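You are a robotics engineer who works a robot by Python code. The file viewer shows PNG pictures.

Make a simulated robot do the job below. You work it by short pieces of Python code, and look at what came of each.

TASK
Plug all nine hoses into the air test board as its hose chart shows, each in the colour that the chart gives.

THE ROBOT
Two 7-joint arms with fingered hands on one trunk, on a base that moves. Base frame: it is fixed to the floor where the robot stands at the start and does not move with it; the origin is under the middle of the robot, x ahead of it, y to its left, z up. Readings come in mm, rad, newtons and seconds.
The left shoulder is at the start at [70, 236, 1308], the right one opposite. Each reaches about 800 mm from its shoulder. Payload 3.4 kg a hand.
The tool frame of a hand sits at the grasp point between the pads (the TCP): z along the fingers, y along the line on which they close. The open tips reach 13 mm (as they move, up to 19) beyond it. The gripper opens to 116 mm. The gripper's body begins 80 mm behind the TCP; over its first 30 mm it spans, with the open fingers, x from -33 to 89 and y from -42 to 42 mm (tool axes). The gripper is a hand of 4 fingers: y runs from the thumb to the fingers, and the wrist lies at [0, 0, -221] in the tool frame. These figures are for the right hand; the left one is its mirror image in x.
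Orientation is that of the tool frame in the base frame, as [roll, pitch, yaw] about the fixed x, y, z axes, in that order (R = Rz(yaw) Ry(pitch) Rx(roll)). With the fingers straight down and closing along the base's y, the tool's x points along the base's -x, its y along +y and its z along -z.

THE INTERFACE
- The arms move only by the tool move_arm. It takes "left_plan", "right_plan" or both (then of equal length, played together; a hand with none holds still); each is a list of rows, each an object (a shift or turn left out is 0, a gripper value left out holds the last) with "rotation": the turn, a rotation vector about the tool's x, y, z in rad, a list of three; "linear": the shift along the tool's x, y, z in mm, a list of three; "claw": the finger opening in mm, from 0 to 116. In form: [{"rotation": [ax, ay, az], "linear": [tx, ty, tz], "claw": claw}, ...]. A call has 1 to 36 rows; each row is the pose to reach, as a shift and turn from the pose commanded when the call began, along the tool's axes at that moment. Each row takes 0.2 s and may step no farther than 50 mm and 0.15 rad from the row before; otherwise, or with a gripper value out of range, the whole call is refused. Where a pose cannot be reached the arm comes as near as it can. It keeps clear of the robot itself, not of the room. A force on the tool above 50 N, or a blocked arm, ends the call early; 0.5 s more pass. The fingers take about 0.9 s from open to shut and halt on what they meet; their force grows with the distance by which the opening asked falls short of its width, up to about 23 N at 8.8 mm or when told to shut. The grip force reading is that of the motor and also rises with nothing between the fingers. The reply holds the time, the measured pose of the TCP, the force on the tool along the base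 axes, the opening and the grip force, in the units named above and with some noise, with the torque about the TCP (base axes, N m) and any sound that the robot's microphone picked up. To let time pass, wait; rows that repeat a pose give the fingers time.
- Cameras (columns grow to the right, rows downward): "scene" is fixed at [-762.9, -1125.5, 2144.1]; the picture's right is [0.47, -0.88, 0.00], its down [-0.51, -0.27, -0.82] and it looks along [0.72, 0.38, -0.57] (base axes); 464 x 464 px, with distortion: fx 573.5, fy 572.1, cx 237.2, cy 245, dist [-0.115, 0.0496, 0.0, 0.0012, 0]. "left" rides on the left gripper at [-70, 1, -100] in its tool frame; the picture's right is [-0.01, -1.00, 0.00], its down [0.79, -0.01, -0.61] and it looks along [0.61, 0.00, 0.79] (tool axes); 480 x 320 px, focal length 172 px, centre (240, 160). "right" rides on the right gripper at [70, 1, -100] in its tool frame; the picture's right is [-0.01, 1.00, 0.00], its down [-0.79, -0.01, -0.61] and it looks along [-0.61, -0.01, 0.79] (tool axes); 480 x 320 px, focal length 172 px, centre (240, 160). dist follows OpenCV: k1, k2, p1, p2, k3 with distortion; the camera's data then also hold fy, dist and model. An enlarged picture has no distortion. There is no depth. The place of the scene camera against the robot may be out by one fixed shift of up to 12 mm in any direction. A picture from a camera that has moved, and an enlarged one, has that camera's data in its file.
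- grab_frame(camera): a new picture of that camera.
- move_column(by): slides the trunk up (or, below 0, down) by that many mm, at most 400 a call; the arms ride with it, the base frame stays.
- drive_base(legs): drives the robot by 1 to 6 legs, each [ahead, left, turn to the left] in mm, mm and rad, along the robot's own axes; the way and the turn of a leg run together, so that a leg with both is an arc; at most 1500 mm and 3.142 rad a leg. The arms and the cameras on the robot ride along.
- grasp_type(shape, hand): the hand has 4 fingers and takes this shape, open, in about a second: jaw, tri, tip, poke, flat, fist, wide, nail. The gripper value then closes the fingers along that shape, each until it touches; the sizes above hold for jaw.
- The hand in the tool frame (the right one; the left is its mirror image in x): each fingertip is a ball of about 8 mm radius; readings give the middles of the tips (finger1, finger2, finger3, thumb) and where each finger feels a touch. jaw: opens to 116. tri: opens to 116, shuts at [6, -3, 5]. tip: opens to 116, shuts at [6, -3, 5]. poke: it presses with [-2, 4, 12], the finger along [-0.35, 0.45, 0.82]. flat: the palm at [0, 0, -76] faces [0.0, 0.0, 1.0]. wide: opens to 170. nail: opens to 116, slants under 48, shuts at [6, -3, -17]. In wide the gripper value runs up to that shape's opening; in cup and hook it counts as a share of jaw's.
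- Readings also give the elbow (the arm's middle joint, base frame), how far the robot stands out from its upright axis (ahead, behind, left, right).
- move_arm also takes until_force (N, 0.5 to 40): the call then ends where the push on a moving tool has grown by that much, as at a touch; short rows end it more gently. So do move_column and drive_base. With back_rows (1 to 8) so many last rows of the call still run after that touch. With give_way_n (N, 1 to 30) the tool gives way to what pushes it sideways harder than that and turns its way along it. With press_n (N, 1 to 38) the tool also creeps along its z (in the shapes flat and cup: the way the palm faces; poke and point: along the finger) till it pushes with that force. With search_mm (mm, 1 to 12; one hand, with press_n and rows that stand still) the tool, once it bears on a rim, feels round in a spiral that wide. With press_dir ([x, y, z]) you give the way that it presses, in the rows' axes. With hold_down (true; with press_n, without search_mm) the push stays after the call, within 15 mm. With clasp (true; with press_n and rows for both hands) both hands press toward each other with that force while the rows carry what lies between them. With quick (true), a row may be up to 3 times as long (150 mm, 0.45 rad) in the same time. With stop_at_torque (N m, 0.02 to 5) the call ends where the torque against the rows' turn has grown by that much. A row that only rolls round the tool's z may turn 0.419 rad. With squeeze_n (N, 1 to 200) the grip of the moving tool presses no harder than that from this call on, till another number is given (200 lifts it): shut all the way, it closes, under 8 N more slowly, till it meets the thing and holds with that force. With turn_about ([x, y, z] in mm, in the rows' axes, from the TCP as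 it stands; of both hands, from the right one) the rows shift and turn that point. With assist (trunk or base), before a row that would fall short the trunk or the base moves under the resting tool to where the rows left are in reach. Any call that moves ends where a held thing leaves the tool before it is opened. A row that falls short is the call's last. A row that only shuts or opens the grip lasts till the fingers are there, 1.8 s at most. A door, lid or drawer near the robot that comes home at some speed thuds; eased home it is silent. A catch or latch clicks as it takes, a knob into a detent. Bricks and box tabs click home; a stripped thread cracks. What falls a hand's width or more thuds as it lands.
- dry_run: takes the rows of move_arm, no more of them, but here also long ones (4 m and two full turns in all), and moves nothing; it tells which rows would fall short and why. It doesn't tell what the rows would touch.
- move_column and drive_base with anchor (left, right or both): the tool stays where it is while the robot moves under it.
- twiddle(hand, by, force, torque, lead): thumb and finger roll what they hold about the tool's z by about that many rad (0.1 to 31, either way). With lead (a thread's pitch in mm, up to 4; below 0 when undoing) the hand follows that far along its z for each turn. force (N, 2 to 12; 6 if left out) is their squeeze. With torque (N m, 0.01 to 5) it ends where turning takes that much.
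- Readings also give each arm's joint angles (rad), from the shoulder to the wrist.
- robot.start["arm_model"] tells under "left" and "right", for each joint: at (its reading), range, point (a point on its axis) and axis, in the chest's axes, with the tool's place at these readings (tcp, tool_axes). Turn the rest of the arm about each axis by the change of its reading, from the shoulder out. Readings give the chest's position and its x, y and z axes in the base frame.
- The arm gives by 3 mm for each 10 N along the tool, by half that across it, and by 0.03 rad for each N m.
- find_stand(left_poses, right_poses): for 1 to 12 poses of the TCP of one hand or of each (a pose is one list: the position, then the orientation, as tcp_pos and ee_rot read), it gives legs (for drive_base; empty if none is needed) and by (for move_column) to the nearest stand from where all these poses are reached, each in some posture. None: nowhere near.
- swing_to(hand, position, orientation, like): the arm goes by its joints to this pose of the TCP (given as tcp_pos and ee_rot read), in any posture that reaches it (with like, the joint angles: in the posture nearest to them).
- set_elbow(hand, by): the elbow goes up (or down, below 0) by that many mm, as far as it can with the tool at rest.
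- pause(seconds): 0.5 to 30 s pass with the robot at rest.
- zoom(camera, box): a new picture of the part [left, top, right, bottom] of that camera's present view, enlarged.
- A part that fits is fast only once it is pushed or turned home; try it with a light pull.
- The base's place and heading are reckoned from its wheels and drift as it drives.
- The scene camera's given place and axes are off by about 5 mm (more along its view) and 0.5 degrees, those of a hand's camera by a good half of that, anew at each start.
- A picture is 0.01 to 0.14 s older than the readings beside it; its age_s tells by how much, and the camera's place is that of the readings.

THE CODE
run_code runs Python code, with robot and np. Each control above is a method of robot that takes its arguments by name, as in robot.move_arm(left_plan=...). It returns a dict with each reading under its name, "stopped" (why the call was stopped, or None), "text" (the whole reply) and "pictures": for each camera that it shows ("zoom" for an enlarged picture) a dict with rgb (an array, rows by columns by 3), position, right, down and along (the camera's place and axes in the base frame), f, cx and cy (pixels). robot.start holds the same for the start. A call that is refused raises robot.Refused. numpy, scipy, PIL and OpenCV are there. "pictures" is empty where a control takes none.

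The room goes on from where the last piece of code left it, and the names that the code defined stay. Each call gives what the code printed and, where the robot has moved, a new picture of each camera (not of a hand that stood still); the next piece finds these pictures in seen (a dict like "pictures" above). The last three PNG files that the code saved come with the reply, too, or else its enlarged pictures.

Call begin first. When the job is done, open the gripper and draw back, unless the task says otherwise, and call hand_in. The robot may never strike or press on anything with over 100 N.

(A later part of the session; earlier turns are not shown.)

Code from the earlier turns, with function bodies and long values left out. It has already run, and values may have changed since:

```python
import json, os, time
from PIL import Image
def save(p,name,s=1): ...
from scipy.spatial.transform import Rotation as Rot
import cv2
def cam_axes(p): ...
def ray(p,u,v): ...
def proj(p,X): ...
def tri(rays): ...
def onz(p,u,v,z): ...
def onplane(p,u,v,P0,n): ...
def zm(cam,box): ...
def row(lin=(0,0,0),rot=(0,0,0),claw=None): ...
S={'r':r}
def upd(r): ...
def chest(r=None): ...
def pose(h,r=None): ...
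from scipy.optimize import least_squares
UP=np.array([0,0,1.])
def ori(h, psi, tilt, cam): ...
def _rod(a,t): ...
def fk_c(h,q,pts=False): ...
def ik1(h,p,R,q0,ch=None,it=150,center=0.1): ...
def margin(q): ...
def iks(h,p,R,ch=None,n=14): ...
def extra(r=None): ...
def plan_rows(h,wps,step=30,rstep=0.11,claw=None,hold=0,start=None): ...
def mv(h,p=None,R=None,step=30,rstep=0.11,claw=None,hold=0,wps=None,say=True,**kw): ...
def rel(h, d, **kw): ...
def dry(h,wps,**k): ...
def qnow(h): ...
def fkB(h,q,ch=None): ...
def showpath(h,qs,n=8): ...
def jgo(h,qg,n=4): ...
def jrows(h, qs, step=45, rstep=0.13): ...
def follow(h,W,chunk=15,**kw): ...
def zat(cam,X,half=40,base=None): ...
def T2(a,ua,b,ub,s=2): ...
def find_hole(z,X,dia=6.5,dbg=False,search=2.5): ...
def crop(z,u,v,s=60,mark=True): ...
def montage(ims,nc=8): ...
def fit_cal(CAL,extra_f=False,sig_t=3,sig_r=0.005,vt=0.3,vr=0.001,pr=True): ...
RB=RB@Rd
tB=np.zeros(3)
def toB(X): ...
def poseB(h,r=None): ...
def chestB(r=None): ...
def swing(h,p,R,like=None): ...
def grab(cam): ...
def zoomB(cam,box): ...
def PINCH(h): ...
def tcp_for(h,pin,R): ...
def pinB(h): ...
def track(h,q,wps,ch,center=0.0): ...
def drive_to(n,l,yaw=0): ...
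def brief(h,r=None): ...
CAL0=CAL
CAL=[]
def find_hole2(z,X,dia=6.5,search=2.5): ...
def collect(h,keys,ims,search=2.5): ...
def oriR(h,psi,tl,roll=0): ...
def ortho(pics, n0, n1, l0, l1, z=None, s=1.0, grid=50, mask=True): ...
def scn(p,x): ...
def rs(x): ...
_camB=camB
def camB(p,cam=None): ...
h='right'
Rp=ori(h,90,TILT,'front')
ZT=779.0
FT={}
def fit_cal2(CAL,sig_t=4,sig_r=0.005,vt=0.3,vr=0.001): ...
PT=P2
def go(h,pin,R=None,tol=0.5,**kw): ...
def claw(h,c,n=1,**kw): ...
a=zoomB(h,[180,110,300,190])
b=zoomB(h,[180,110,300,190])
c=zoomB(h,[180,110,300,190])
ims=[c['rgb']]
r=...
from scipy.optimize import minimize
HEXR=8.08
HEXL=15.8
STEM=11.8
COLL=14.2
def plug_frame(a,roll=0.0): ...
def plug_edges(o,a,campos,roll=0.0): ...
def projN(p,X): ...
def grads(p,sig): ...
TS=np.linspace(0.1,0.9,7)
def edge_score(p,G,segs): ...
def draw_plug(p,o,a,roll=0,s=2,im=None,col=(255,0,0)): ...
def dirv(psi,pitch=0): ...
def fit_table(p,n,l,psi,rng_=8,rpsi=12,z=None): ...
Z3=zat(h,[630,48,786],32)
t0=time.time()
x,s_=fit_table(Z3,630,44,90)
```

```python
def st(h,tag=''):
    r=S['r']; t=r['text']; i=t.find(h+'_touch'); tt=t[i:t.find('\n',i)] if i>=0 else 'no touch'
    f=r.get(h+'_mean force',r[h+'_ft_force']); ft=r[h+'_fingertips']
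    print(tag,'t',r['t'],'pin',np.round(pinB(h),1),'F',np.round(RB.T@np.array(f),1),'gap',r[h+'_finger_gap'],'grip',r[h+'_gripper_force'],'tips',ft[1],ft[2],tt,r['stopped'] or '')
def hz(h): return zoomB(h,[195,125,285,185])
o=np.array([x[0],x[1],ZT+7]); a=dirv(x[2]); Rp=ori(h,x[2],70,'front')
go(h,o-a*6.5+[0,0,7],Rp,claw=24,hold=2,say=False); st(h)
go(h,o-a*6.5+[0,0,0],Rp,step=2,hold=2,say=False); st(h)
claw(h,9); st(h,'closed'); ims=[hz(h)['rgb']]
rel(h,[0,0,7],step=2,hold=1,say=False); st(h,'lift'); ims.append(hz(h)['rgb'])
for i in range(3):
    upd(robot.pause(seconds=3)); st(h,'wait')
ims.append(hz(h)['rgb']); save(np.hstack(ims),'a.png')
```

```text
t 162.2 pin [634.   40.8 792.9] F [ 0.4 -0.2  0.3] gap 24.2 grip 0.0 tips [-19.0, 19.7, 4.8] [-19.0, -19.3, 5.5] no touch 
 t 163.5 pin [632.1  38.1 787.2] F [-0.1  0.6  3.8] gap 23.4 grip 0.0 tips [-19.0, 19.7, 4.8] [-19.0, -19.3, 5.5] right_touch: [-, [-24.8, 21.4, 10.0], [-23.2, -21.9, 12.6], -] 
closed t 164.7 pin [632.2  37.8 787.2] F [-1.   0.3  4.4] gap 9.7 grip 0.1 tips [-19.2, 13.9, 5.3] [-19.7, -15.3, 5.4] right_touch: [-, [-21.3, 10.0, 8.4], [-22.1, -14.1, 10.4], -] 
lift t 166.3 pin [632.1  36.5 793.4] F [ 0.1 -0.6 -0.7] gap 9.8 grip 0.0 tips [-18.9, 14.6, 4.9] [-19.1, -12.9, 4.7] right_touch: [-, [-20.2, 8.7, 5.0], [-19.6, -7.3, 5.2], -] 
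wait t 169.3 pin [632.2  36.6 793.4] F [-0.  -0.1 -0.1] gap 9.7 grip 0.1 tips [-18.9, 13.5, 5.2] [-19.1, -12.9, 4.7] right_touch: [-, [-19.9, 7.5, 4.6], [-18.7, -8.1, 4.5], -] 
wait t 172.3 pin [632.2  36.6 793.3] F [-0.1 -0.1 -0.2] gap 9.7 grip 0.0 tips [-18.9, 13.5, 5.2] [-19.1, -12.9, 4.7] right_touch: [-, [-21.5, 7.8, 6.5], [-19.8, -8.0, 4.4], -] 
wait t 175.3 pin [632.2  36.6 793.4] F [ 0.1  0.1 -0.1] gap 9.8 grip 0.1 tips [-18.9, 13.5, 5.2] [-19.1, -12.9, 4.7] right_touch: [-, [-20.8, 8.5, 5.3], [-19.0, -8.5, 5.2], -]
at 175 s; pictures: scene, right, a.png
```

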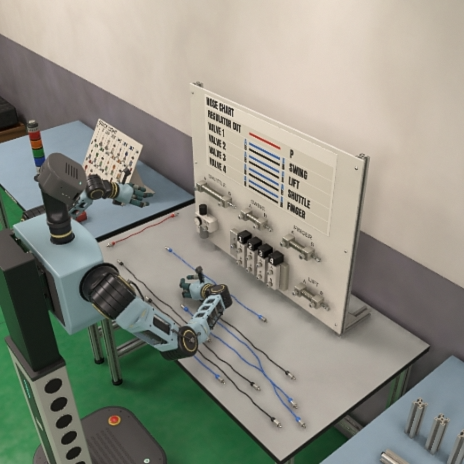

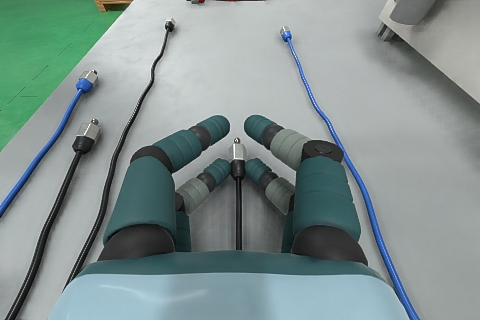

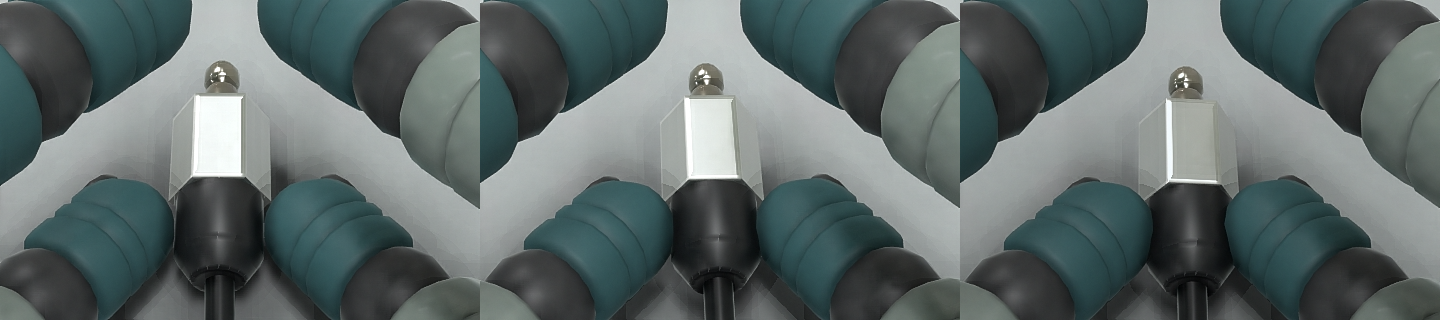

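```python
def locate(h,n,l,psi,rng_=6,rpsi=6,half=32,name=None):
    upd(robot.pause(seconds=0.5))
    Z=zat(h,np.array([n,l,ZT+7])+dirv(psi)*5,half); x,s_=fit_table(Z,n,l,psi,rng_,rpsi)
    print('plug',x,'score',round(s_,3)); S['im']=draw_plug(Z,np.array([x[0],x[1],ZT+7]),dirv(x[2]),s=1)
    if name: save(S['im'],name)
    return x
def rolled(R,psi,rho): return Rot.from_rotvec(dirv(psi)*np.radians(rho)).as_matrix()@R
rel(h,[0,0,-5],step=2,hold=1,say=False); claw(h,26); rel(h,[0,0,8],hold=1,say=False)
x=locate(h,632,43,88)
o=np.array([x[0],x[1],ZT+7]); a=dirv(x[2]); Rp=rolled(ori(h,x[2],67,'front'),x[2],7)
go(h,o+a*1+[0,0,8],Rp,claw=24,hold=2,say=False); st(h)
go(h,o+a*1+[0,0,0],Rp,step=1,until_force=2.5,say=False); st(h)
ims=[hz(h)['rgb']]
claw(h,0); st(h,'closed'); ims.append(hz(h)['rgb'])
for i in range(4):
    upd(robot.pause(seconds=4)); st(h,'wait'); ims.append(hz(h)['rgb'])
save(montage(ims,3),'a.png')
```

```text
plug [632.18  40.13  88.75] score 0.334
 t 179.8 pin [634.1  40.7 794. ] F [-0.1 -0.  -0.6] gap 24.4 grip 0.1 tips [-18.6, 20.1, 5.2] [-19.8, -20.1, 4.2] no touch 
 t 181.7 pin [633.2  40.2 790.4] F [-0.5 -0.6 -0.4] gap 24.2 grip 0.0 tips [-18.6, 20.1, 5.2] [-19.8, -20.1, 4.2] no touch stopped in row 7 (right hand): the force on the tool changed by as much as was asked; the commanded pose now lies on the row's line, as far along as the tool got
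closed t 183.7 pin [632.6  41.  792.1] F [-0.1  0.2  2. ] gap 3.8 grip 23.0 tips [-19.0, 7.3, 1.5] [-19.4, -9.1, 1.9] right_touch: [-, [-21.0, 4.9, 5.9], [-20.0, -7.4, 5.0], -] 
wait t 187.7 pin [632.6  40.8 792.2] F [1.  1.1 6.8] gap 4.0 grip 23.1 tips [-19.0, 7.3, 1.5] [-19.4, -9.1, 1.9] right_touch: [-, [-21.1, 5.2, 5.6], [-19.2, -6.3, 5.2], -] 
wait t 191.7 pin [632.6  40.8 792.2] F [1.1 1.2 6.7] gap 4.0 grip 23.3 tips [-19.0, 7.3, 1.5] [-19.4, -9.1, 1.9] right_touch: [-, [-21.4, 4.5, 6.4], [-19.6, -6.4, 5.0], -] 
wait t 195.7 pin [632.6  40.8 792.2] F [1.1 1.  6.8] gap 4.0 grip 23.3 tips [-19.0, 7.3, 1.5] [-19.4, -9.1, 1.9] right_touch: [-, [-21.1, 6.4, 5.5], [-20.2, -7.0, 4.8], -] 
wait t 199.7 pin [632.6  40.8 792.2] F [1.  1.2 6.7] gap 4.0 grip 22.9 tips [-19.0, 7.3, 1.5] [-19.4, -9.1, 1.9] right_touch: [-, [-21.1, 5.3, 6.1], [-19.8, -7.3, 5.2], -]
at 200 s; pictures: scene, right, a.png
```

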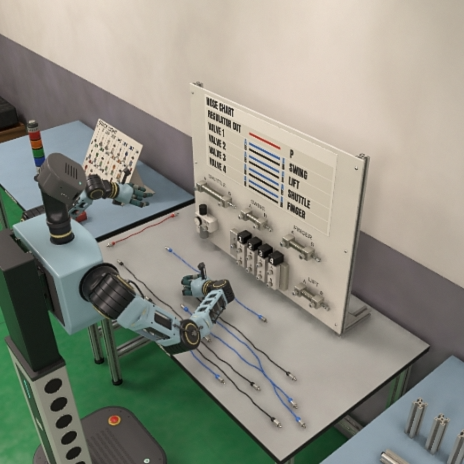

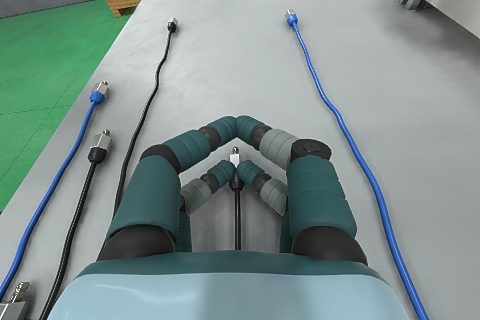

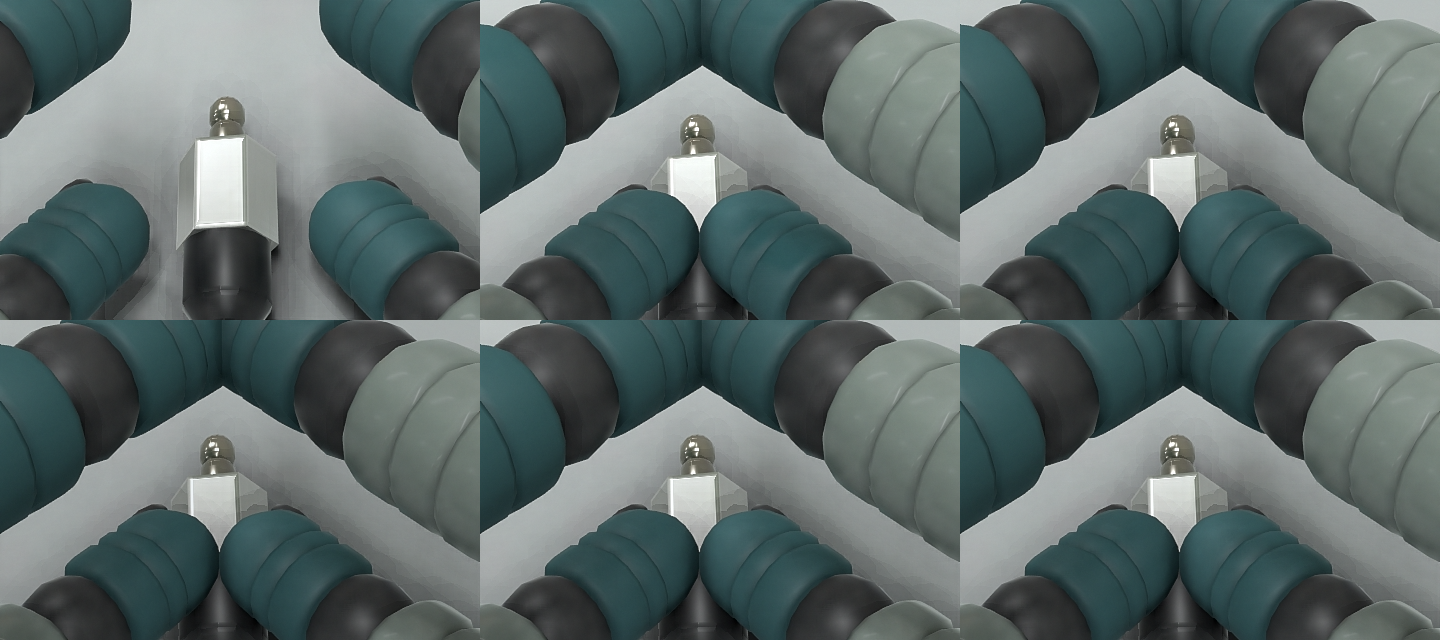

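```python
def fit_hand(h,p,x0=None,wide=False):
    # plug pose relative to the hand: x=(s along axis from pinch to hex rear, dy, dz, yaw, pitch, roll) in a frame level with the pinch
    pin=pinB(h); R=poseB(h)[1]; yv=R[:,1]*(1 if h=='right' else -1)   # yv: to the right in the picture
    tl=np.radians(S['tilt']); f_=R[:,0]*(1 if h=='right' else -1)
    a0=np.sin(tl)*R[:,2]+np.cos(tl)*f_; u0=-np.cos(tl)*R[:,2]+np.sin(tl)*f_; s0=np.cross(u0,a0)
    def mk(x):
        d=dirv(x[3],x[4]); a=d[0]*a0+d[1]*s0+d[2]*u0; o=pin+a*x[0]+s0*x[1]+u0*x[2]
        _,s,u=plug_frame(a); r0=np.arctan2(s0@u,s0@s); return o,a,r0+np.radians(x[5])
    def sc(x,G):
        o,a,ro=mk(x); return edge_score(p,G,plug_edges(o,a,p['position'],ro))-0.002*((x[2]+0.5)/2)**2
    pxmm=p['f']/138; G0=grads(p,0.8*pxmm); G1=grads(p,0.4*pxmm); G2=grads(p,max(.9,0.2*pxmm))
    x0=np.array([4,0,-1,0,0,0.]) if x0 is None else np.array(x0,float); C=[]
    for ds in (np.arange(-6,6.1,1.5) if wide else [-1.5,0,1.5]):
        for pt in (np.arange(-24,25,8) if wide else [-5,0,5]):
            for yw in ([-12,-6,0,6,12] if wide else [-4,0,4]):
                for ro in ([-20,-10,0,10,20,30] if wide else [-10,0,10,30]):
                    x=x0+[ds,0,0,yw,pt,ro]; C.append((sc(x,G0),x))
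    C.sort(key=lambda c:-c[0]); best=None
    for s_,x in C[:5]:
        for GG,stp in ((G1,1.0),(G2,0.4)):
            r_=minimize(lambda x:-sc(x,GG),x,method='Nelder-Mead',options=dict(initial_simplex=x+np.vstack([np.zeros(6),np.diag([1,.7,1,3,4,6])*stp]),xatol=0.05,fatol=1e-4,maxfev=400)); x=r_.x
        if best is None or r_.fun<best[0]: best=(r_.fun,x)
    x=best[1]; return x,-best[0],mk(x)
claw(h,26); rel(h,[0,0,8],hold=1,say=False)
x=locate(h,632,40,88)
S['tilt']=76
o=np.array([x[0],x[1],ZT+7]); a=dirv(x[2]); Rp=ori(h,x[2],76,'front')
go(h,o-a*2+[0,0,9],Rp,claw=22,hold=2,say=False); brief(h)
go(h,o-a*2+[0,0,-1],Rp,step=1,until_force=5,say=False); st(h); print(S['r']['right_ft_torque'])
save(zat('scene',pinB(h)-[0,80,0],39),'a.png',2)
```

```text
plug [629.77  38.86  90.2 ] score 0.342
right t 203.5 stop None pin [630.9  38.9 794.8] z [ 0.    0.97 -0.24] F [ 0.1 -0.2  0.1] gap 22.2 grip 0.0 q [ 0.51  0.2  -0.66  1.06  1.84 -1.1  -0.08] el [ 357. -294.  943.]
 t 205.9 pin [628.9  37.2 786.8] F [-0.5 -0.9  4.2] gap 21.8 grip 0.1 tips [-19.1, 18.6, 5.1] [-19.2, -18.9, 4.7] right_touch: [-, [-24.9, 19.7, 11.1], [-24.9, -19.2, 7.1], -] 
[-0.01, -0.05, 0.0]
at 206 s; pictures: scene, right, a.png
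```

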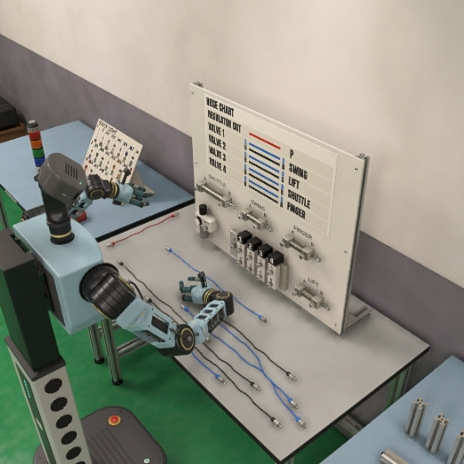

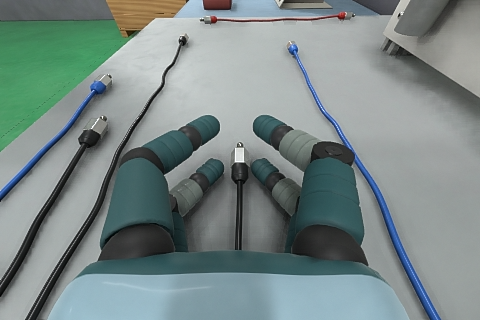

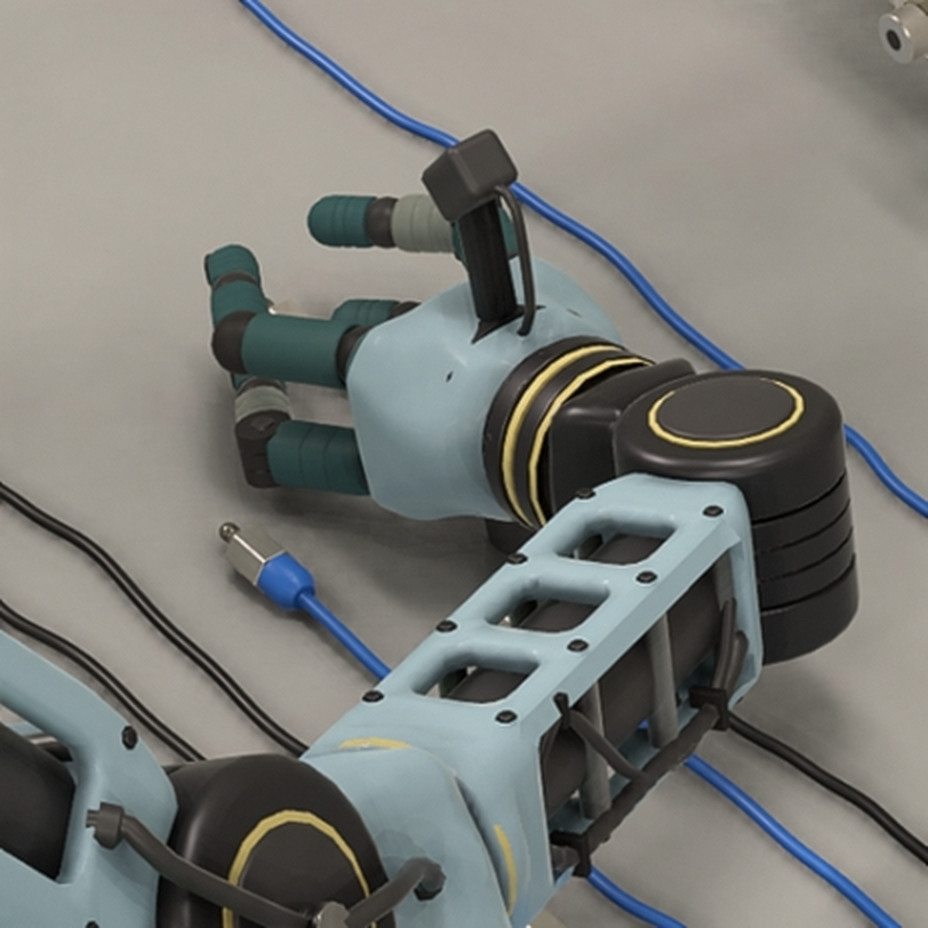

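```python
rel(h,[0,0,-1.5],hold=2,say=False); st(h)
claw(h,9); st(h,'closed'); Zs=[hz(h)]; Ss=[S['r']]
rel(h,[0,0,10],step=3,hold=1,say=False); st(h,'lift'); Zs.append(hz(h)); Ss.append(S['r'])
for i in range(4):
    upd(robot.pause(seconds=5)); st(h,'wait'); Zs.append(hz(h)); Ss.append(S['r'])
ims=[]; xh=None
for Z,r in zip(Zs,Ss):
    S['r']=r; xh,s_,(o,a,ro)=fit_hand(h,Z,xh,wide=xh is None); print(xh,round(s_,3)); ims.append(draw_plug(Z,o,a,ro,s=1))
save(montage(ims,3),'a.png')
```

```text
t 206.6 pin [629.2  37.4 786.5] F [-0.1 -0.4 10.1] gap 22.1 grip 0.0 tips [-19.1, 19.1, 3.3] [-19.1, -19.4, 4.4] right_touch: [-, [-23.8, 20.2, 12.0], [-23.9, -19.8, 11.2], -] 
closed t 207.8 pin [630.1  38.  785.9] F [ 0.7 -0.4 10.6] gap 10.3 grip 0.1 tips [-18.6, 15.3, 4.8] [-19.1, -13.8, 3.4] right_touch: [-, [-21.3, 13.3, 7.5], [-19.5, -8.3, 5.2], -] 
lift t 209.4 pin [628.9  37.8 794.2] F [-0.  -0.7 -0.2] gap 9.8 grip 0.0 tips [-19.3, 13.9, 5.2] [-19.4, -15.4, 4.9] right_touch: [-, [-18.7, 7.3, 5.0], [-18.7, -9.6, 5.5], -] 
wait t 214.4 pin [628.9  37.8 794.1] F [-0.1 -0.1 -0.1] gap 9.4 grip 0.2 tips [-19.2, 12.7, 4.6] [-18.7, -14.4, 5.7] right_touch: [-, [-17.9, 8.3, 4.8], [-18.0, -7.8, 4.8], -] 
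wait t 219.4 pin [628.9  37.8 794.1] F [-0.   0.  -0.2] gap 9.4 grip 0.1 tips [-19.2, 12.7, 4.6] [-19.6, -13.3, 5.1] right_touch: [-, [-17.7, 8.4, 4.3], [-17.6, -8.4, 5.1], -] 
wait t 224.4 pin [628.9  37.8 794.1] F [-0.1  0.2 -0.2] gap 9.4 grip 0.0 tips [-19.2, 12.7, 4.6] [-19.6, -13.3, 5.1] right_touch: [-, [-18.0, 8.1, 5.2], [-17.4, -8.1, 5.4], -] 
wait t 229.4 pin [628.9  37.8 794.1] F [-0.   0.  -0.2] gap 9.4 grip 0.1 tips [-19.2, 12.7, 4.6] [-19.6, -13.3, 5.1] right_touch: [-, [-18.8, 7.9, 5.3], [-18.5, -7.4, 5.2], -] 
[ 3.05 -0.6  -1.8   0.8   0.06  0.42] 0.319
[ 3.79 -0.04 -3.47 -1.65  2.03 -0.36] 0.328
[ 3.59 -0.47 -3.39 -1.51  1.81 -1.2 ] 0.32
[ 3.68 -0.88 -3.53 -0.68  2.07 -4.82] 0.319
[ 3.68 -0.65 -3.53 -1.04  2.33 -4.61] 0.315
[ 3.55 -0.66 -3.34 -0.89  1.92 -1.32] 0.315
at 229 s; pictures: scene, right, a.png
```

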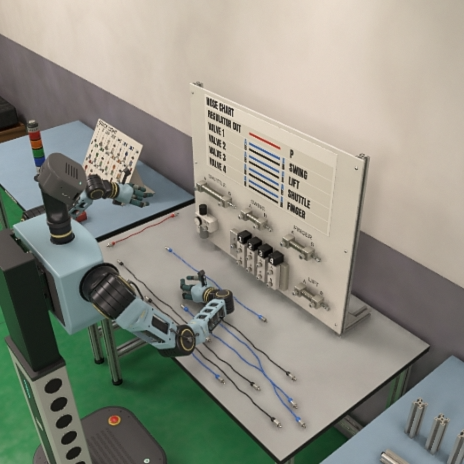

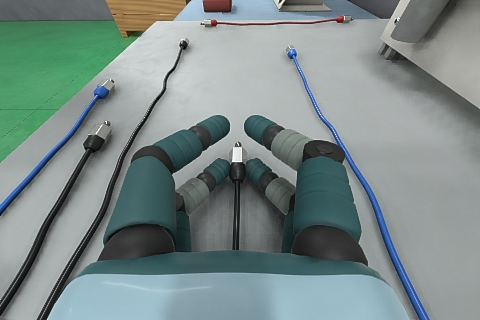

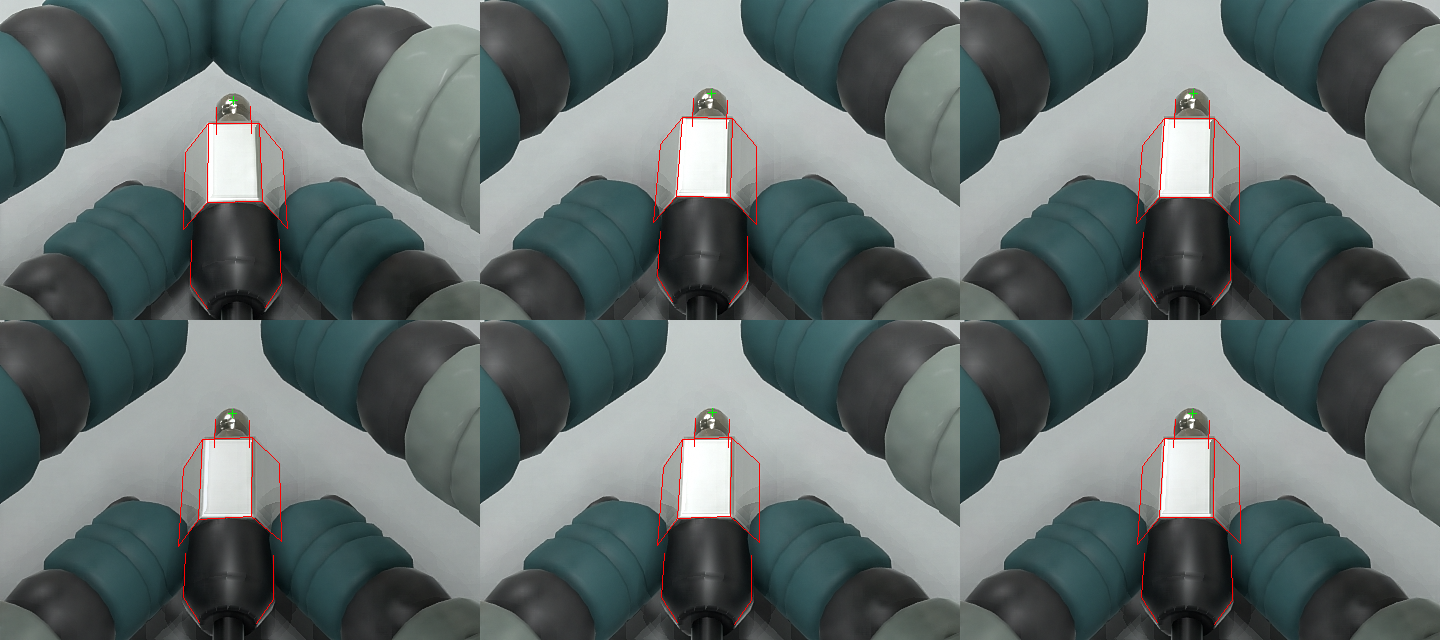

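```python
claw(h,5); st(h,'c5'); Zs=[hz(h)]
for i in range(2):
    upd(robot.pause(seconds=5)); st(h,'wait'); Zs.append(hz(h))
save(montage([Z['rgb'] for Z in Zs],3),'a.png')
```

```text
c5 t 230.6 pin [628.9  37.8 794.1] F [-0.   0.2 -0.1] gap 8.5 grip 9.5 tips [-19.2, 12.7, 4.6] [-19.6, -13.3, 5.1] right_touch: [-, [-17.9, 8.8, 4.8], [-18.5, -8.0, 4.7], -] 
wait t 235.6 pin [628.9  37.8 794.1] F [ 0.1  0.  -0.3] gap 7.8 grip 6.7 tips [-19.2, 12.7, 4.6] [-19.0, -14.4, 4.6] right_touch: [-, [-18.9, 8.1, 5.4], [-17.5, -8.4, 4.3], -] 
wait t 240.6 pin [628.9  37.8 794.1] F [-0.   0.  -0.1] gap 7.8 grip 6.9 tips [-19.2, 12.7, 4.6] [-19.0, -14.4, 4.6] right_touch: [-, [-18.6, 8.7, 4.9], [-17.4, -8.2, 4.5], -]
at 241 s; pictures: scene, a.png
```

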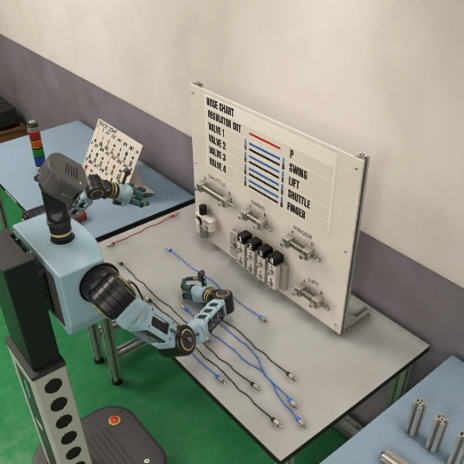

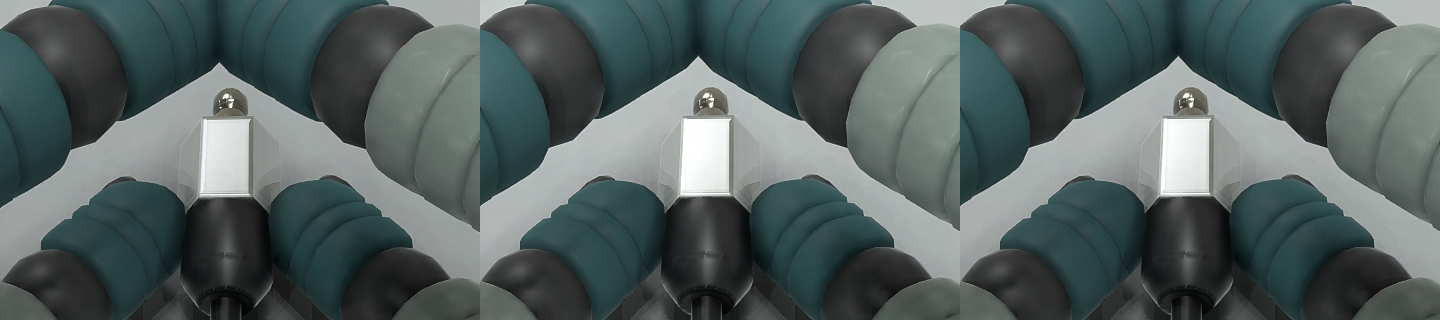

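```python
TILT=76
def W_(h,pin,psi,tilt=None):
    R=ori(h,psi,tilt or TILT,'front'); return (tcp_for(h,pin,R),R)
P=PT['2B']
wps=[W_(h,[630,30,830],88),W_(h,[660,-25,850],65),W_(h,[720,-70,858],30),W_(h,P-[52,0,0],0)]
dry(h,wps,step=20,rstep=0.08)
mv(h,wps=wps,step=20,rstep=0.08,hold=2); upd(robot.pause(seconds=0.5)); st(h)
Z=hz(h); save(Z,'a.png',2)
save(zat('scene',P-[30,0,0],39),'b.png',2)
```

```text
every row is in reach
right fingertips at the last pose, as now bent (base frame): [[671.0, -382.0, 894.0], [662.0, -386.0, 856.0], [673.0, -361.0, 856.0], [677.0, -371.0, 893.0]]
right t 246.4 stop None pin [759.1 -86.5 857.4] z [ 0.97 -0.   -0.24] F [-0.1 -0.5 -0.2] gap 7.7 grip 6.9 q [ 0.77  0.43 -1.34  1.58  2.62  1.1   0.02] el [ 392. -346.  988.]
  >> right_touch: [-, [-17.1, 7.7, 4.2], [-17.6, -8.9, 5.0], -]
 t 247.0 pin [759.2 -86.4 857.5] F [-0.  -0.2 -0.4] gap 7.7 grip 7.5 tips [-19.2, 12.7, 4.6] [-19.1, -12.9, 5.8] right_touch: [-, [-17.8, 8.7, 5.0], [-17.8, -8.3, 5.0], -]
at 247 s; pictures: scene, right, a.png, b.png
```

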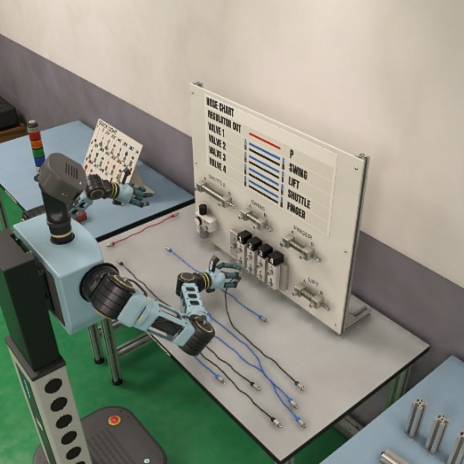

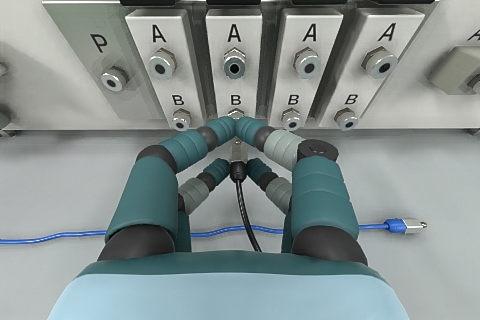

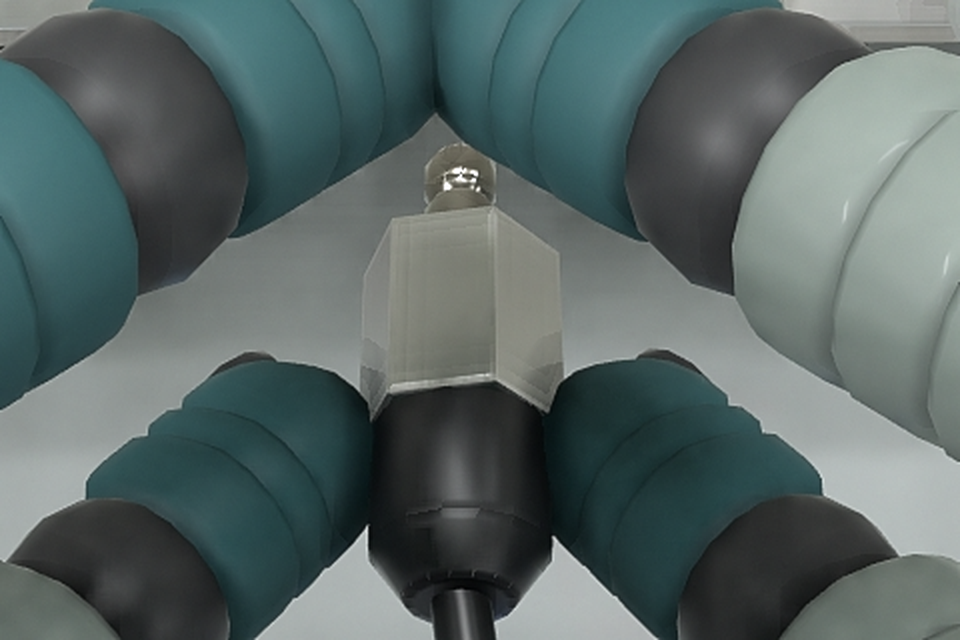

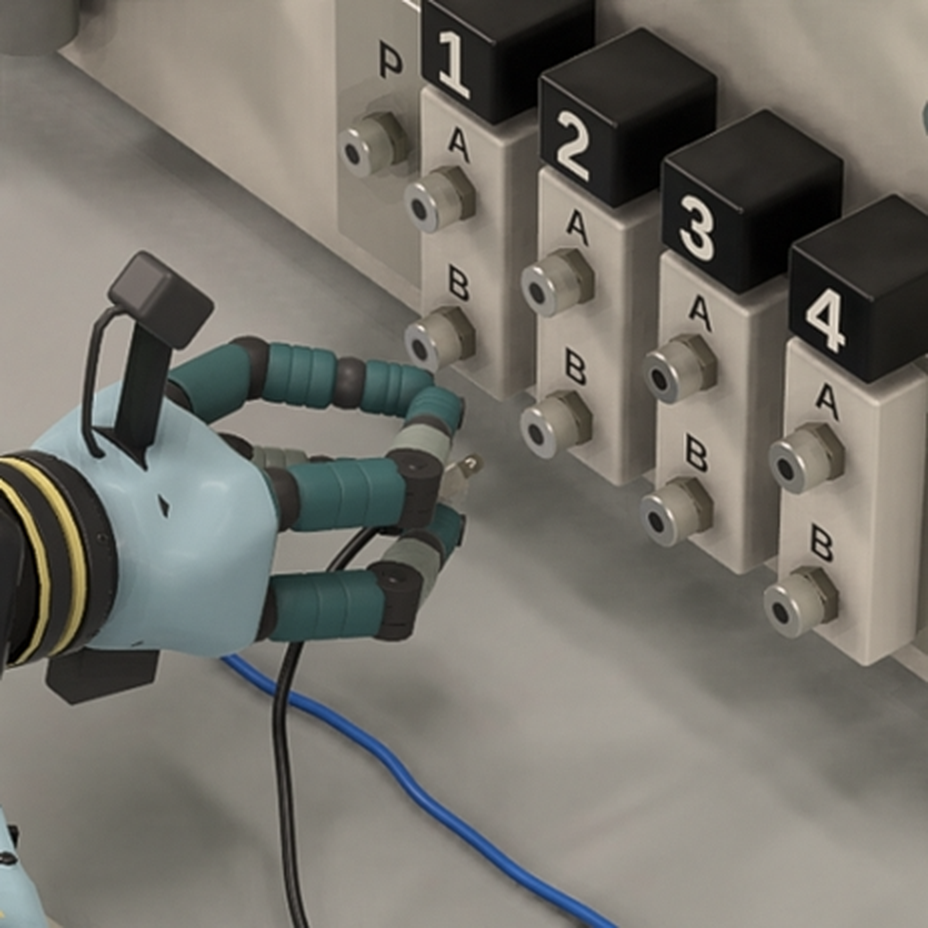

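```python
import re
def touch(h,r=None):
    t=(r or S['r'])['text']; i=t.find(h+'_touch')
    if i<0: return [None]*4
    s=t[t.find('[',i):t.find('\n',i)]; s=re.sub(r'-(?=[,\]])','None',s); return eval(s)
def fit_hand(h,p,x0=None,wide=False,dz=0.7,sdz=0.5):
    pin=pinB(h); R=poseB(h)[1]
    tl=np.radians(S['tilt']); f_=R[:,0]*(1 if h=='right' else -1)
    a0=np.sin(tl)*R[:,2]+np.cos(tl)*f_; u0=-np.cos(tl)*R[:,2]+np.sin(tl)*f_; s0=np.cross(u0,a0)
    def mk(x):
        d=dirv(x[3],x[4]); a=d[0]*a0+d[1]*s0+d[2]*u0; o=pin+a*x[0]+s0*x[1]+u0*x[2]
        _,s,u=plug_frame(a); r0=np.arctan2(s0@u,s0@s); return o,a,r0+np.radians(x[5])
    def sc(x,G):
        o,a,ro=mk(x); return edge_score(p,G,plug_edges(o,a,p['position'],ro))-0.01*((x[2]-dz)/sdz)**2
    pxmm=p['f']/138; G0=grads(p,0.8*pxmm); G1=grads(p,0.4*pxmm); G2=grads(p,max(.9,0.2*pxmm))
    x0=np.array([2,0,dz,0,0,0.]) if x0 is None else np.array(x0,float); C=[]
    for ds in (np.arange(-4.5,4.6,1.5) if wide else [-1.5,0,1.5]):
        for pt in (np.arange(-16,25,8) if wide else [-5,0,5]):
            for yw in ([-10,-5,0,5,10] if wide else [-4,0,4]):
                for ro in ([-20,-10,0,10,20,30] if wide else [-10,0,10,30]):
                    x=x0+[ds,0,0,yw,pt,ro]; C.append((sc(x,G0),x))
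    C.sort(key=lambda c:-c[0]); best=None
    for s_,x in C[:6]:
        for GG,stp in ((G1,1.0),(G2,0.4)):
            r_=minimize(lambda x:-sc(x,GG),x,method='Nelder-Mead',options=dict(initial_simplex=x+np.vstack([np.zeros(6),np.diag([1,.7,.5,3,4,6])*stp]),xatol=0.05,fatol=1e-4,maxfev=400)); x=r_.x
        if best is None or r_.fun<best[0]: best=(r_.fun,x)
    x=best[1]; return x,-best[0],mk(x)
Zs_=zat('scene',P-[30,0,0],39)
ims=[]
for dz in [1.2,-1,-3]:
    xh,s_,(o,a,ro)=fit_hand(h,Z,None,True,dz=dz); tip=o+a*(HEXL+STEM); print(xh,round(s_,3),'tip',tip,'a',a,'scene',proj(Zs_,tip)*2); ims.append(draw_plug(Z,o,a,ro,s=1))
print(proj(Zs_,P)*2, P)
save(np.hstack(ims),'a.png')
save(Zs_['rgb'][180:280,200:320],'b.png',8)
```

```text
[ 3.42  0.48  1.17  8.35 30.54 18.28] 0.249 tip [785.56 -81.97 874.44] a [0.85 0.13 0.51] scene [470.58 412.25]
[ 3.41 -1.46 -0.91  6.39 17.39  5.49] 0.261 tip [788.56 -84.5  865.88] a [0.95 0.11 0.3 ] scene [483.4  434.54]
[ 6.18  0.2  -2.99  8.89 32.35 24.91] 0.259 tip [787.33 -81.72 872.59] a [0.83 0.13 0.54] scene [474.51 414.41]
[543.3  429.91] [811.28 -86.01 857.33]
at 247 s; pictures: a.png, b.png
```

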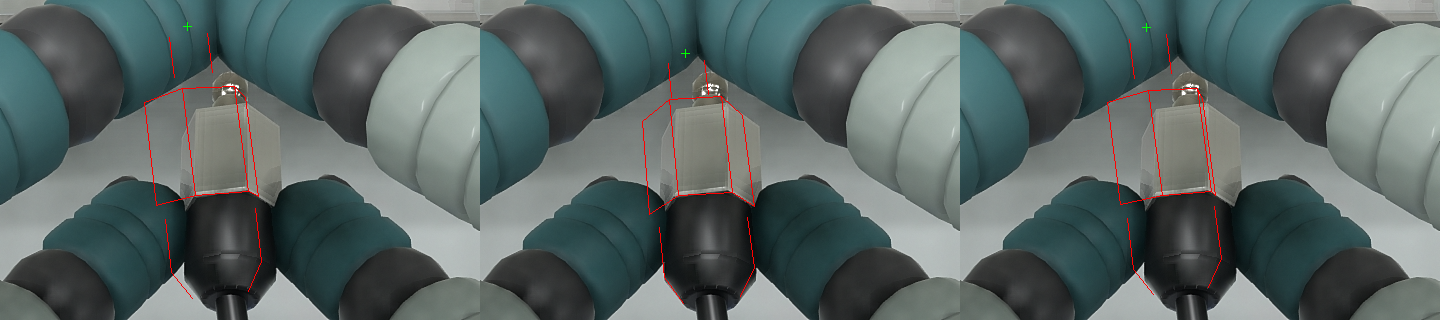

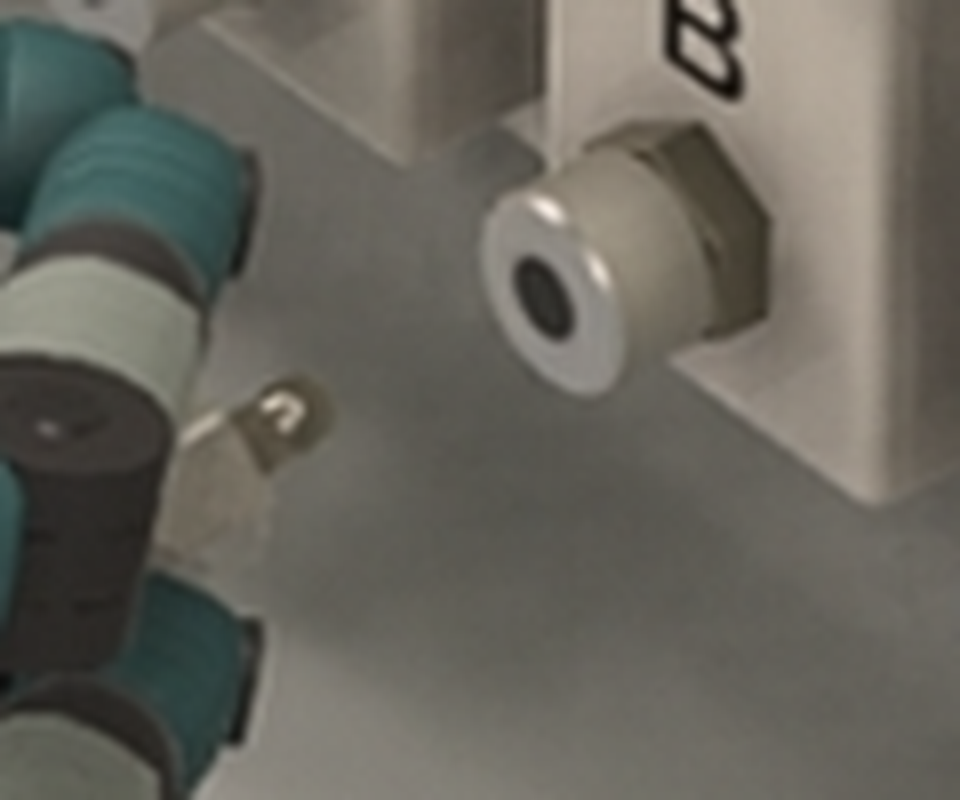

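```python
KNOB=HEXL+9.2
def hand_frame(h):
    pin=pinB(h); R=poseB(h)[1]; tl=np.radians(S['tilt']); f_=R[:,0]*(1 if h=='right' else -1)
    a0=np.sin(tl)*R[:,2]+np.cos(tl)*f_; u0=-np.cos(tl)*R[:,2]+np.sin(tl)*f_; s0=np.cross(u0,a0)
    def mk(x):
        d=dirv(x[3],x[4]); a=d[0]*a0+d[1]*s0+d[2]*u0; o=pin+a*x[0]+s0*x[1]+u0*x[2]
        _,s,u=plug_frame(a); r0=np.arctan2(s0@u,s0@s); return o,a,r0+np.radians(x[5])
    return mk
def ppt(o,a,ro,ax,k=None):
    a,s,u=plug_frame(a,ro); return o+a*ax+(0 if k is None else HEXR*(np.cos(k*np.pi/3)*s+np.sin(k*np.pi/3)*u))
mk=hand_frame(h)
marks=[((KNOB,None),(460,177)),((HEXL,1),(392,216)),((HEXL,2),(493,206)),((0,1),(387,385)),((0,2),(494,374)),((0,3),(551,411)),((0,0),(373,420)),((-COLL,None),(464,600))]
for use in [0,1]:
    def rs(x):
        o,a,ro=mk(x); out=[(projN(Z,ppt(o,a,ro,*m))*2-uv)/3 for m,uv in marks]
        if use: out.append((projN(Zs_,ppt(o,a,ro,KNOB))*2+[-7.1,4.6]-[472,464.5])/1.0)
        return np.r_[np.concatenate(out),(x[2]-1)/3]
    s_=least_squares(rs,[2,0,1,0,0,0.]); o,a,ro=mk(s_.x); print(s_.x,np.round(s_.fun,1),'tip',o+a*(HEXL+STEM),a,projN(Zs_,o+a*KNOB)*2+[-7.1,4.6])
save(draw_plug(Z,o,a,ro),'a.png')
```

```text
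[  6.17  -2.26  -4.87   0.23   8.31 -11.27] [ 0.3 -2.1  0.7  0.5 -0.4 -0.2  1.   0.3 -0.3  0.2  3.3  0.7 -3.5  4.6 -1.2 -4.1 -2. ] tip [792.57 -88.48 857.54] [0.99 0.   0.15] [488.22 466.01]
[  1.16  -2.34   1.87   0.59   3.59 -10.37] [-0.3  0.3 -0.3 -0.1  0.1 -1.2  0.  -0.8  0.8 -1.5  5.1  1.8 -5.6  6.7 -1.  -1.6  4.2 -2.5  0.3] tip [787.85 -88.4  861.19] [1.   0.01 0.06] [476.18 462.05]
at 247 s; pictures: a.png
```

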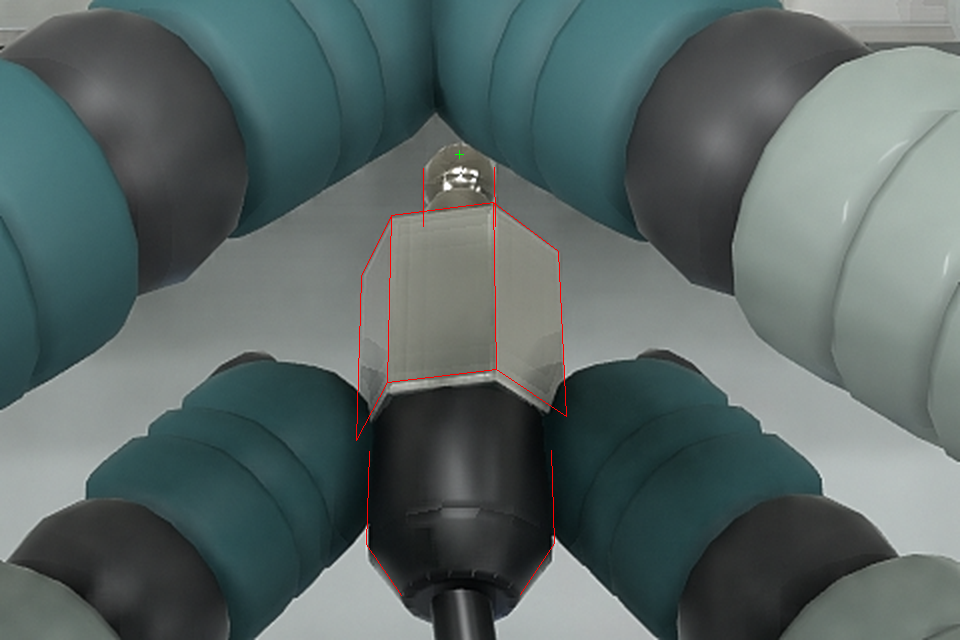

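```python
print(projN(Z,pinB(h))*2, S['r']['right_ee_rot'])
p,R=poseB(h); print(R.T@(Z['position']-p),R.T@Z['along'],R.T@Z['right'],Z['cx'],Z['cy'],Z['f'])
for i in range(3):
    upd(robot.pause(seconds=0.5)); Z_=hz(h); p,R=poseB(h); print(projN(Z_,pinB(h))*2,p,S['r']['right_ee_rot'],Z_['position'],Z_['right']*100,Z_['along']*100)
G=grab(h)
for k in ['1A','2A','3A','1B','3B','4B']:
    z=zat(h,PT[k],27,G); b=find_hole(z,PT[k])
    if b: print(k,onplane(z,b[1],b[2],PT[k],np.array([1.,0,0]))-PT[k])
```

```text
[429.95 455.97] [3.131, -1.328, -0.387]
[  70.46    4.59 -103.01] [-0.6  -0.01  0.8 ] [-0.01  1.    0.  ] 240.0 186.7 920.2
[430.47 457.68] [759.31 -86.46 876.9 ] [3.131, -1.328, -0.387] [676.36 -90.82 970.17] [   0.15 -100.     -0.38] [ 62.78   0.39 -77.84]
[430.4  457.73] [759.31 -86.46 876.9 ] [3.131, -1.328, -0.387] [676.36 -90.82 970.17] [   0.14 -100.     -0.38] [ 62.78   0.38 -77.84]
[430.47 457.68] [759.31 -86.46 876.9 ] [3.131, -1.328, -0.387] [676.36 -90.82 970.17] [   0.15 -100.     -0.38] [ 62.78   0.39 -77.84]
1A [ 0.   -0.24  0.67]
2A [ 0.   -0.25  0.68]
3A [ 0.   -0.35  0.68]
1B [ 0.   -0.37  0.72]
3B [ 0.   -0.36  0.75]
4B [ 0.   -0.36  0.65]
at 249 s; pictures: scene, 430_zoom.png, 431_zoom.png, 432_zoom.png
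```

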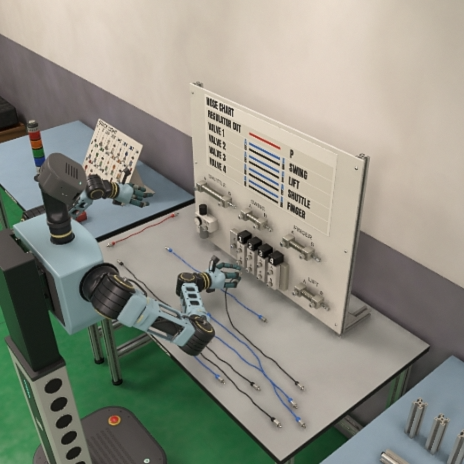

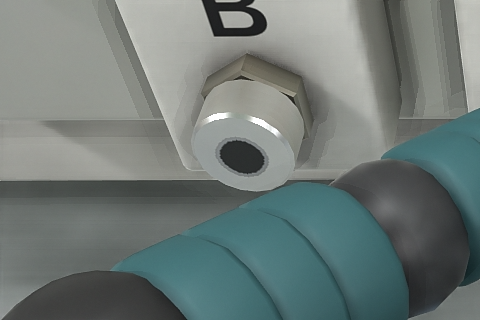

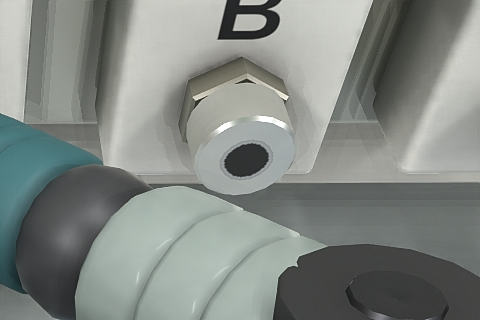

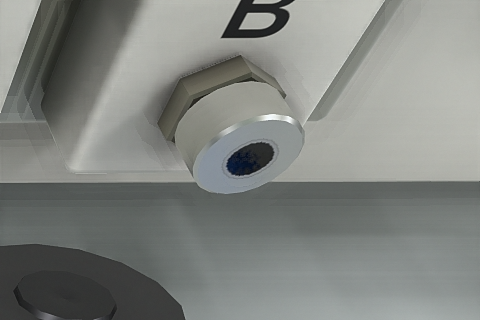

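```python
CT={}
for hh in ['left','right']:
    vs={c['view']:c for c in CAL+CAL0 if c['h']==hh}
    T_=np.array([c['R'].T@(c['cam']['position']-c['p']) for c in vs.values()])
    Rs=Rot.from_matrix([c['R'].T@cam_axes(c['cam']) for c in vs.values()]); Rm=Rs.mean()
    print(hh,T_.mean(0),T_.std(0),len(T_),np.std((Rm.inv()*Rs).as_rotvec(),0)*1000); print(np.round(Rm.as_matrix(),4))
    CT[hh]=(np.array([70. if hh=='right' else -70.,1,-100]),Rm.as_matrix())
def pose_from_raw(hh,zraw):
    R=cam_axes(zraw)@CT[hh][1].T; return zraw['position']-R@CT[hh][0],R
for hh in FT:
    z,p,R,t=FT[hh]; p2,R2=pose_from_raw(hh,z); print(hh,R.T@(p2-p)); FT[hh]=(z,p2,R2,t)
M3,P3=fit_cal2(CAL)
print(np.mean([P3[k]-PT[k] for k in PT],0))
```

```text
left [-69.69   0.81 -98.79] [0.84 0.6  0.19] 6 [0.8  1.23 0.7 ]
[[-0.01  0.8   0.61]
 [-1.   -0.01 -0.01]
 [ 0.   -0.61  0.8 ]]
right [  68.48    1.02 -100.93] [0.6  0.82 0.96] 11 [0.82 1.43 1.83]
[[-0.01 -0.79 -0.61]
 [ 1.   -0.01 -0.01]
 [ 0.   -0.61  0.79]]
right [-1.27 -2.22  0.06]
left [-0.53  1.63  2.8 ]
rms 0.15585882355343536 finger res [ 1.3  -3.93  1.86 -2.72 -2.52  1.81 -0.66  2.25]
[[ 0.46 -0.66 -8.68]
 [ 1.6  -0.5  -3.41]] [[ 3.97 -1.98  0.16]
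 [ 1.64  2.33  1.67]]
[0.25 0.87 0.02]
at 249 s; pictures: none, as the robot has not moved
```

```python
MNT=M3; PT=P3; P=PT['2B']
_poseB=poseB
def cam_pose(h):
    raw=_camB(robot.grab_frame(camera=h)['pictures'][h],None); return pose_from_raw(h,raw)
def sync(h):
    # replace the noisy TCP reading by the one that follows from the camera data
    p,R=cam_pose(h); r=dict(S['r']); r[h+'_tcp_pos']=list(RB@p+tB); r[h+'_ee_rot']=list(Rot.from_matrix(RB@R).as_euler('xyz')); S['r']=r; return p,R
def port_off(h,keys,G=None):
    G=G or grab(h); out=[]
    for k in keys:
        u,v=proj(G,PT[k])
        if not(20<u<460 and 8<v<200): continue
        z=zat(h,PT[k],27,G); b=find_hole(z,PT[k])
        if b and b[5]<0.045: out.append(onplane(z,b[1],b[2],PT[k],np.array([1.,0,0]))-PT[k])
    out=np.array(out); return np.median(out,0),out
sync(h); Z=hz(h); off,o_=port_off(h,['1A','2A','3A','1B','3B']); print(off, pinB(h), projN(Z,pinB(h))*2)
save(Z,'a.png',2)
Zs_=zat('scene',P-[30,0,0],39); save(Zs_['rgb'][180:280,200:320],'b.png',8); print(proj(Zs_,P)*2)
```

```text
[0.   0.19 0.08] [757.97 -86.57 855.5 ] [452.83 478.97]
[542.14 427.84]
at 249 s; pictures: a.png, b.png
```

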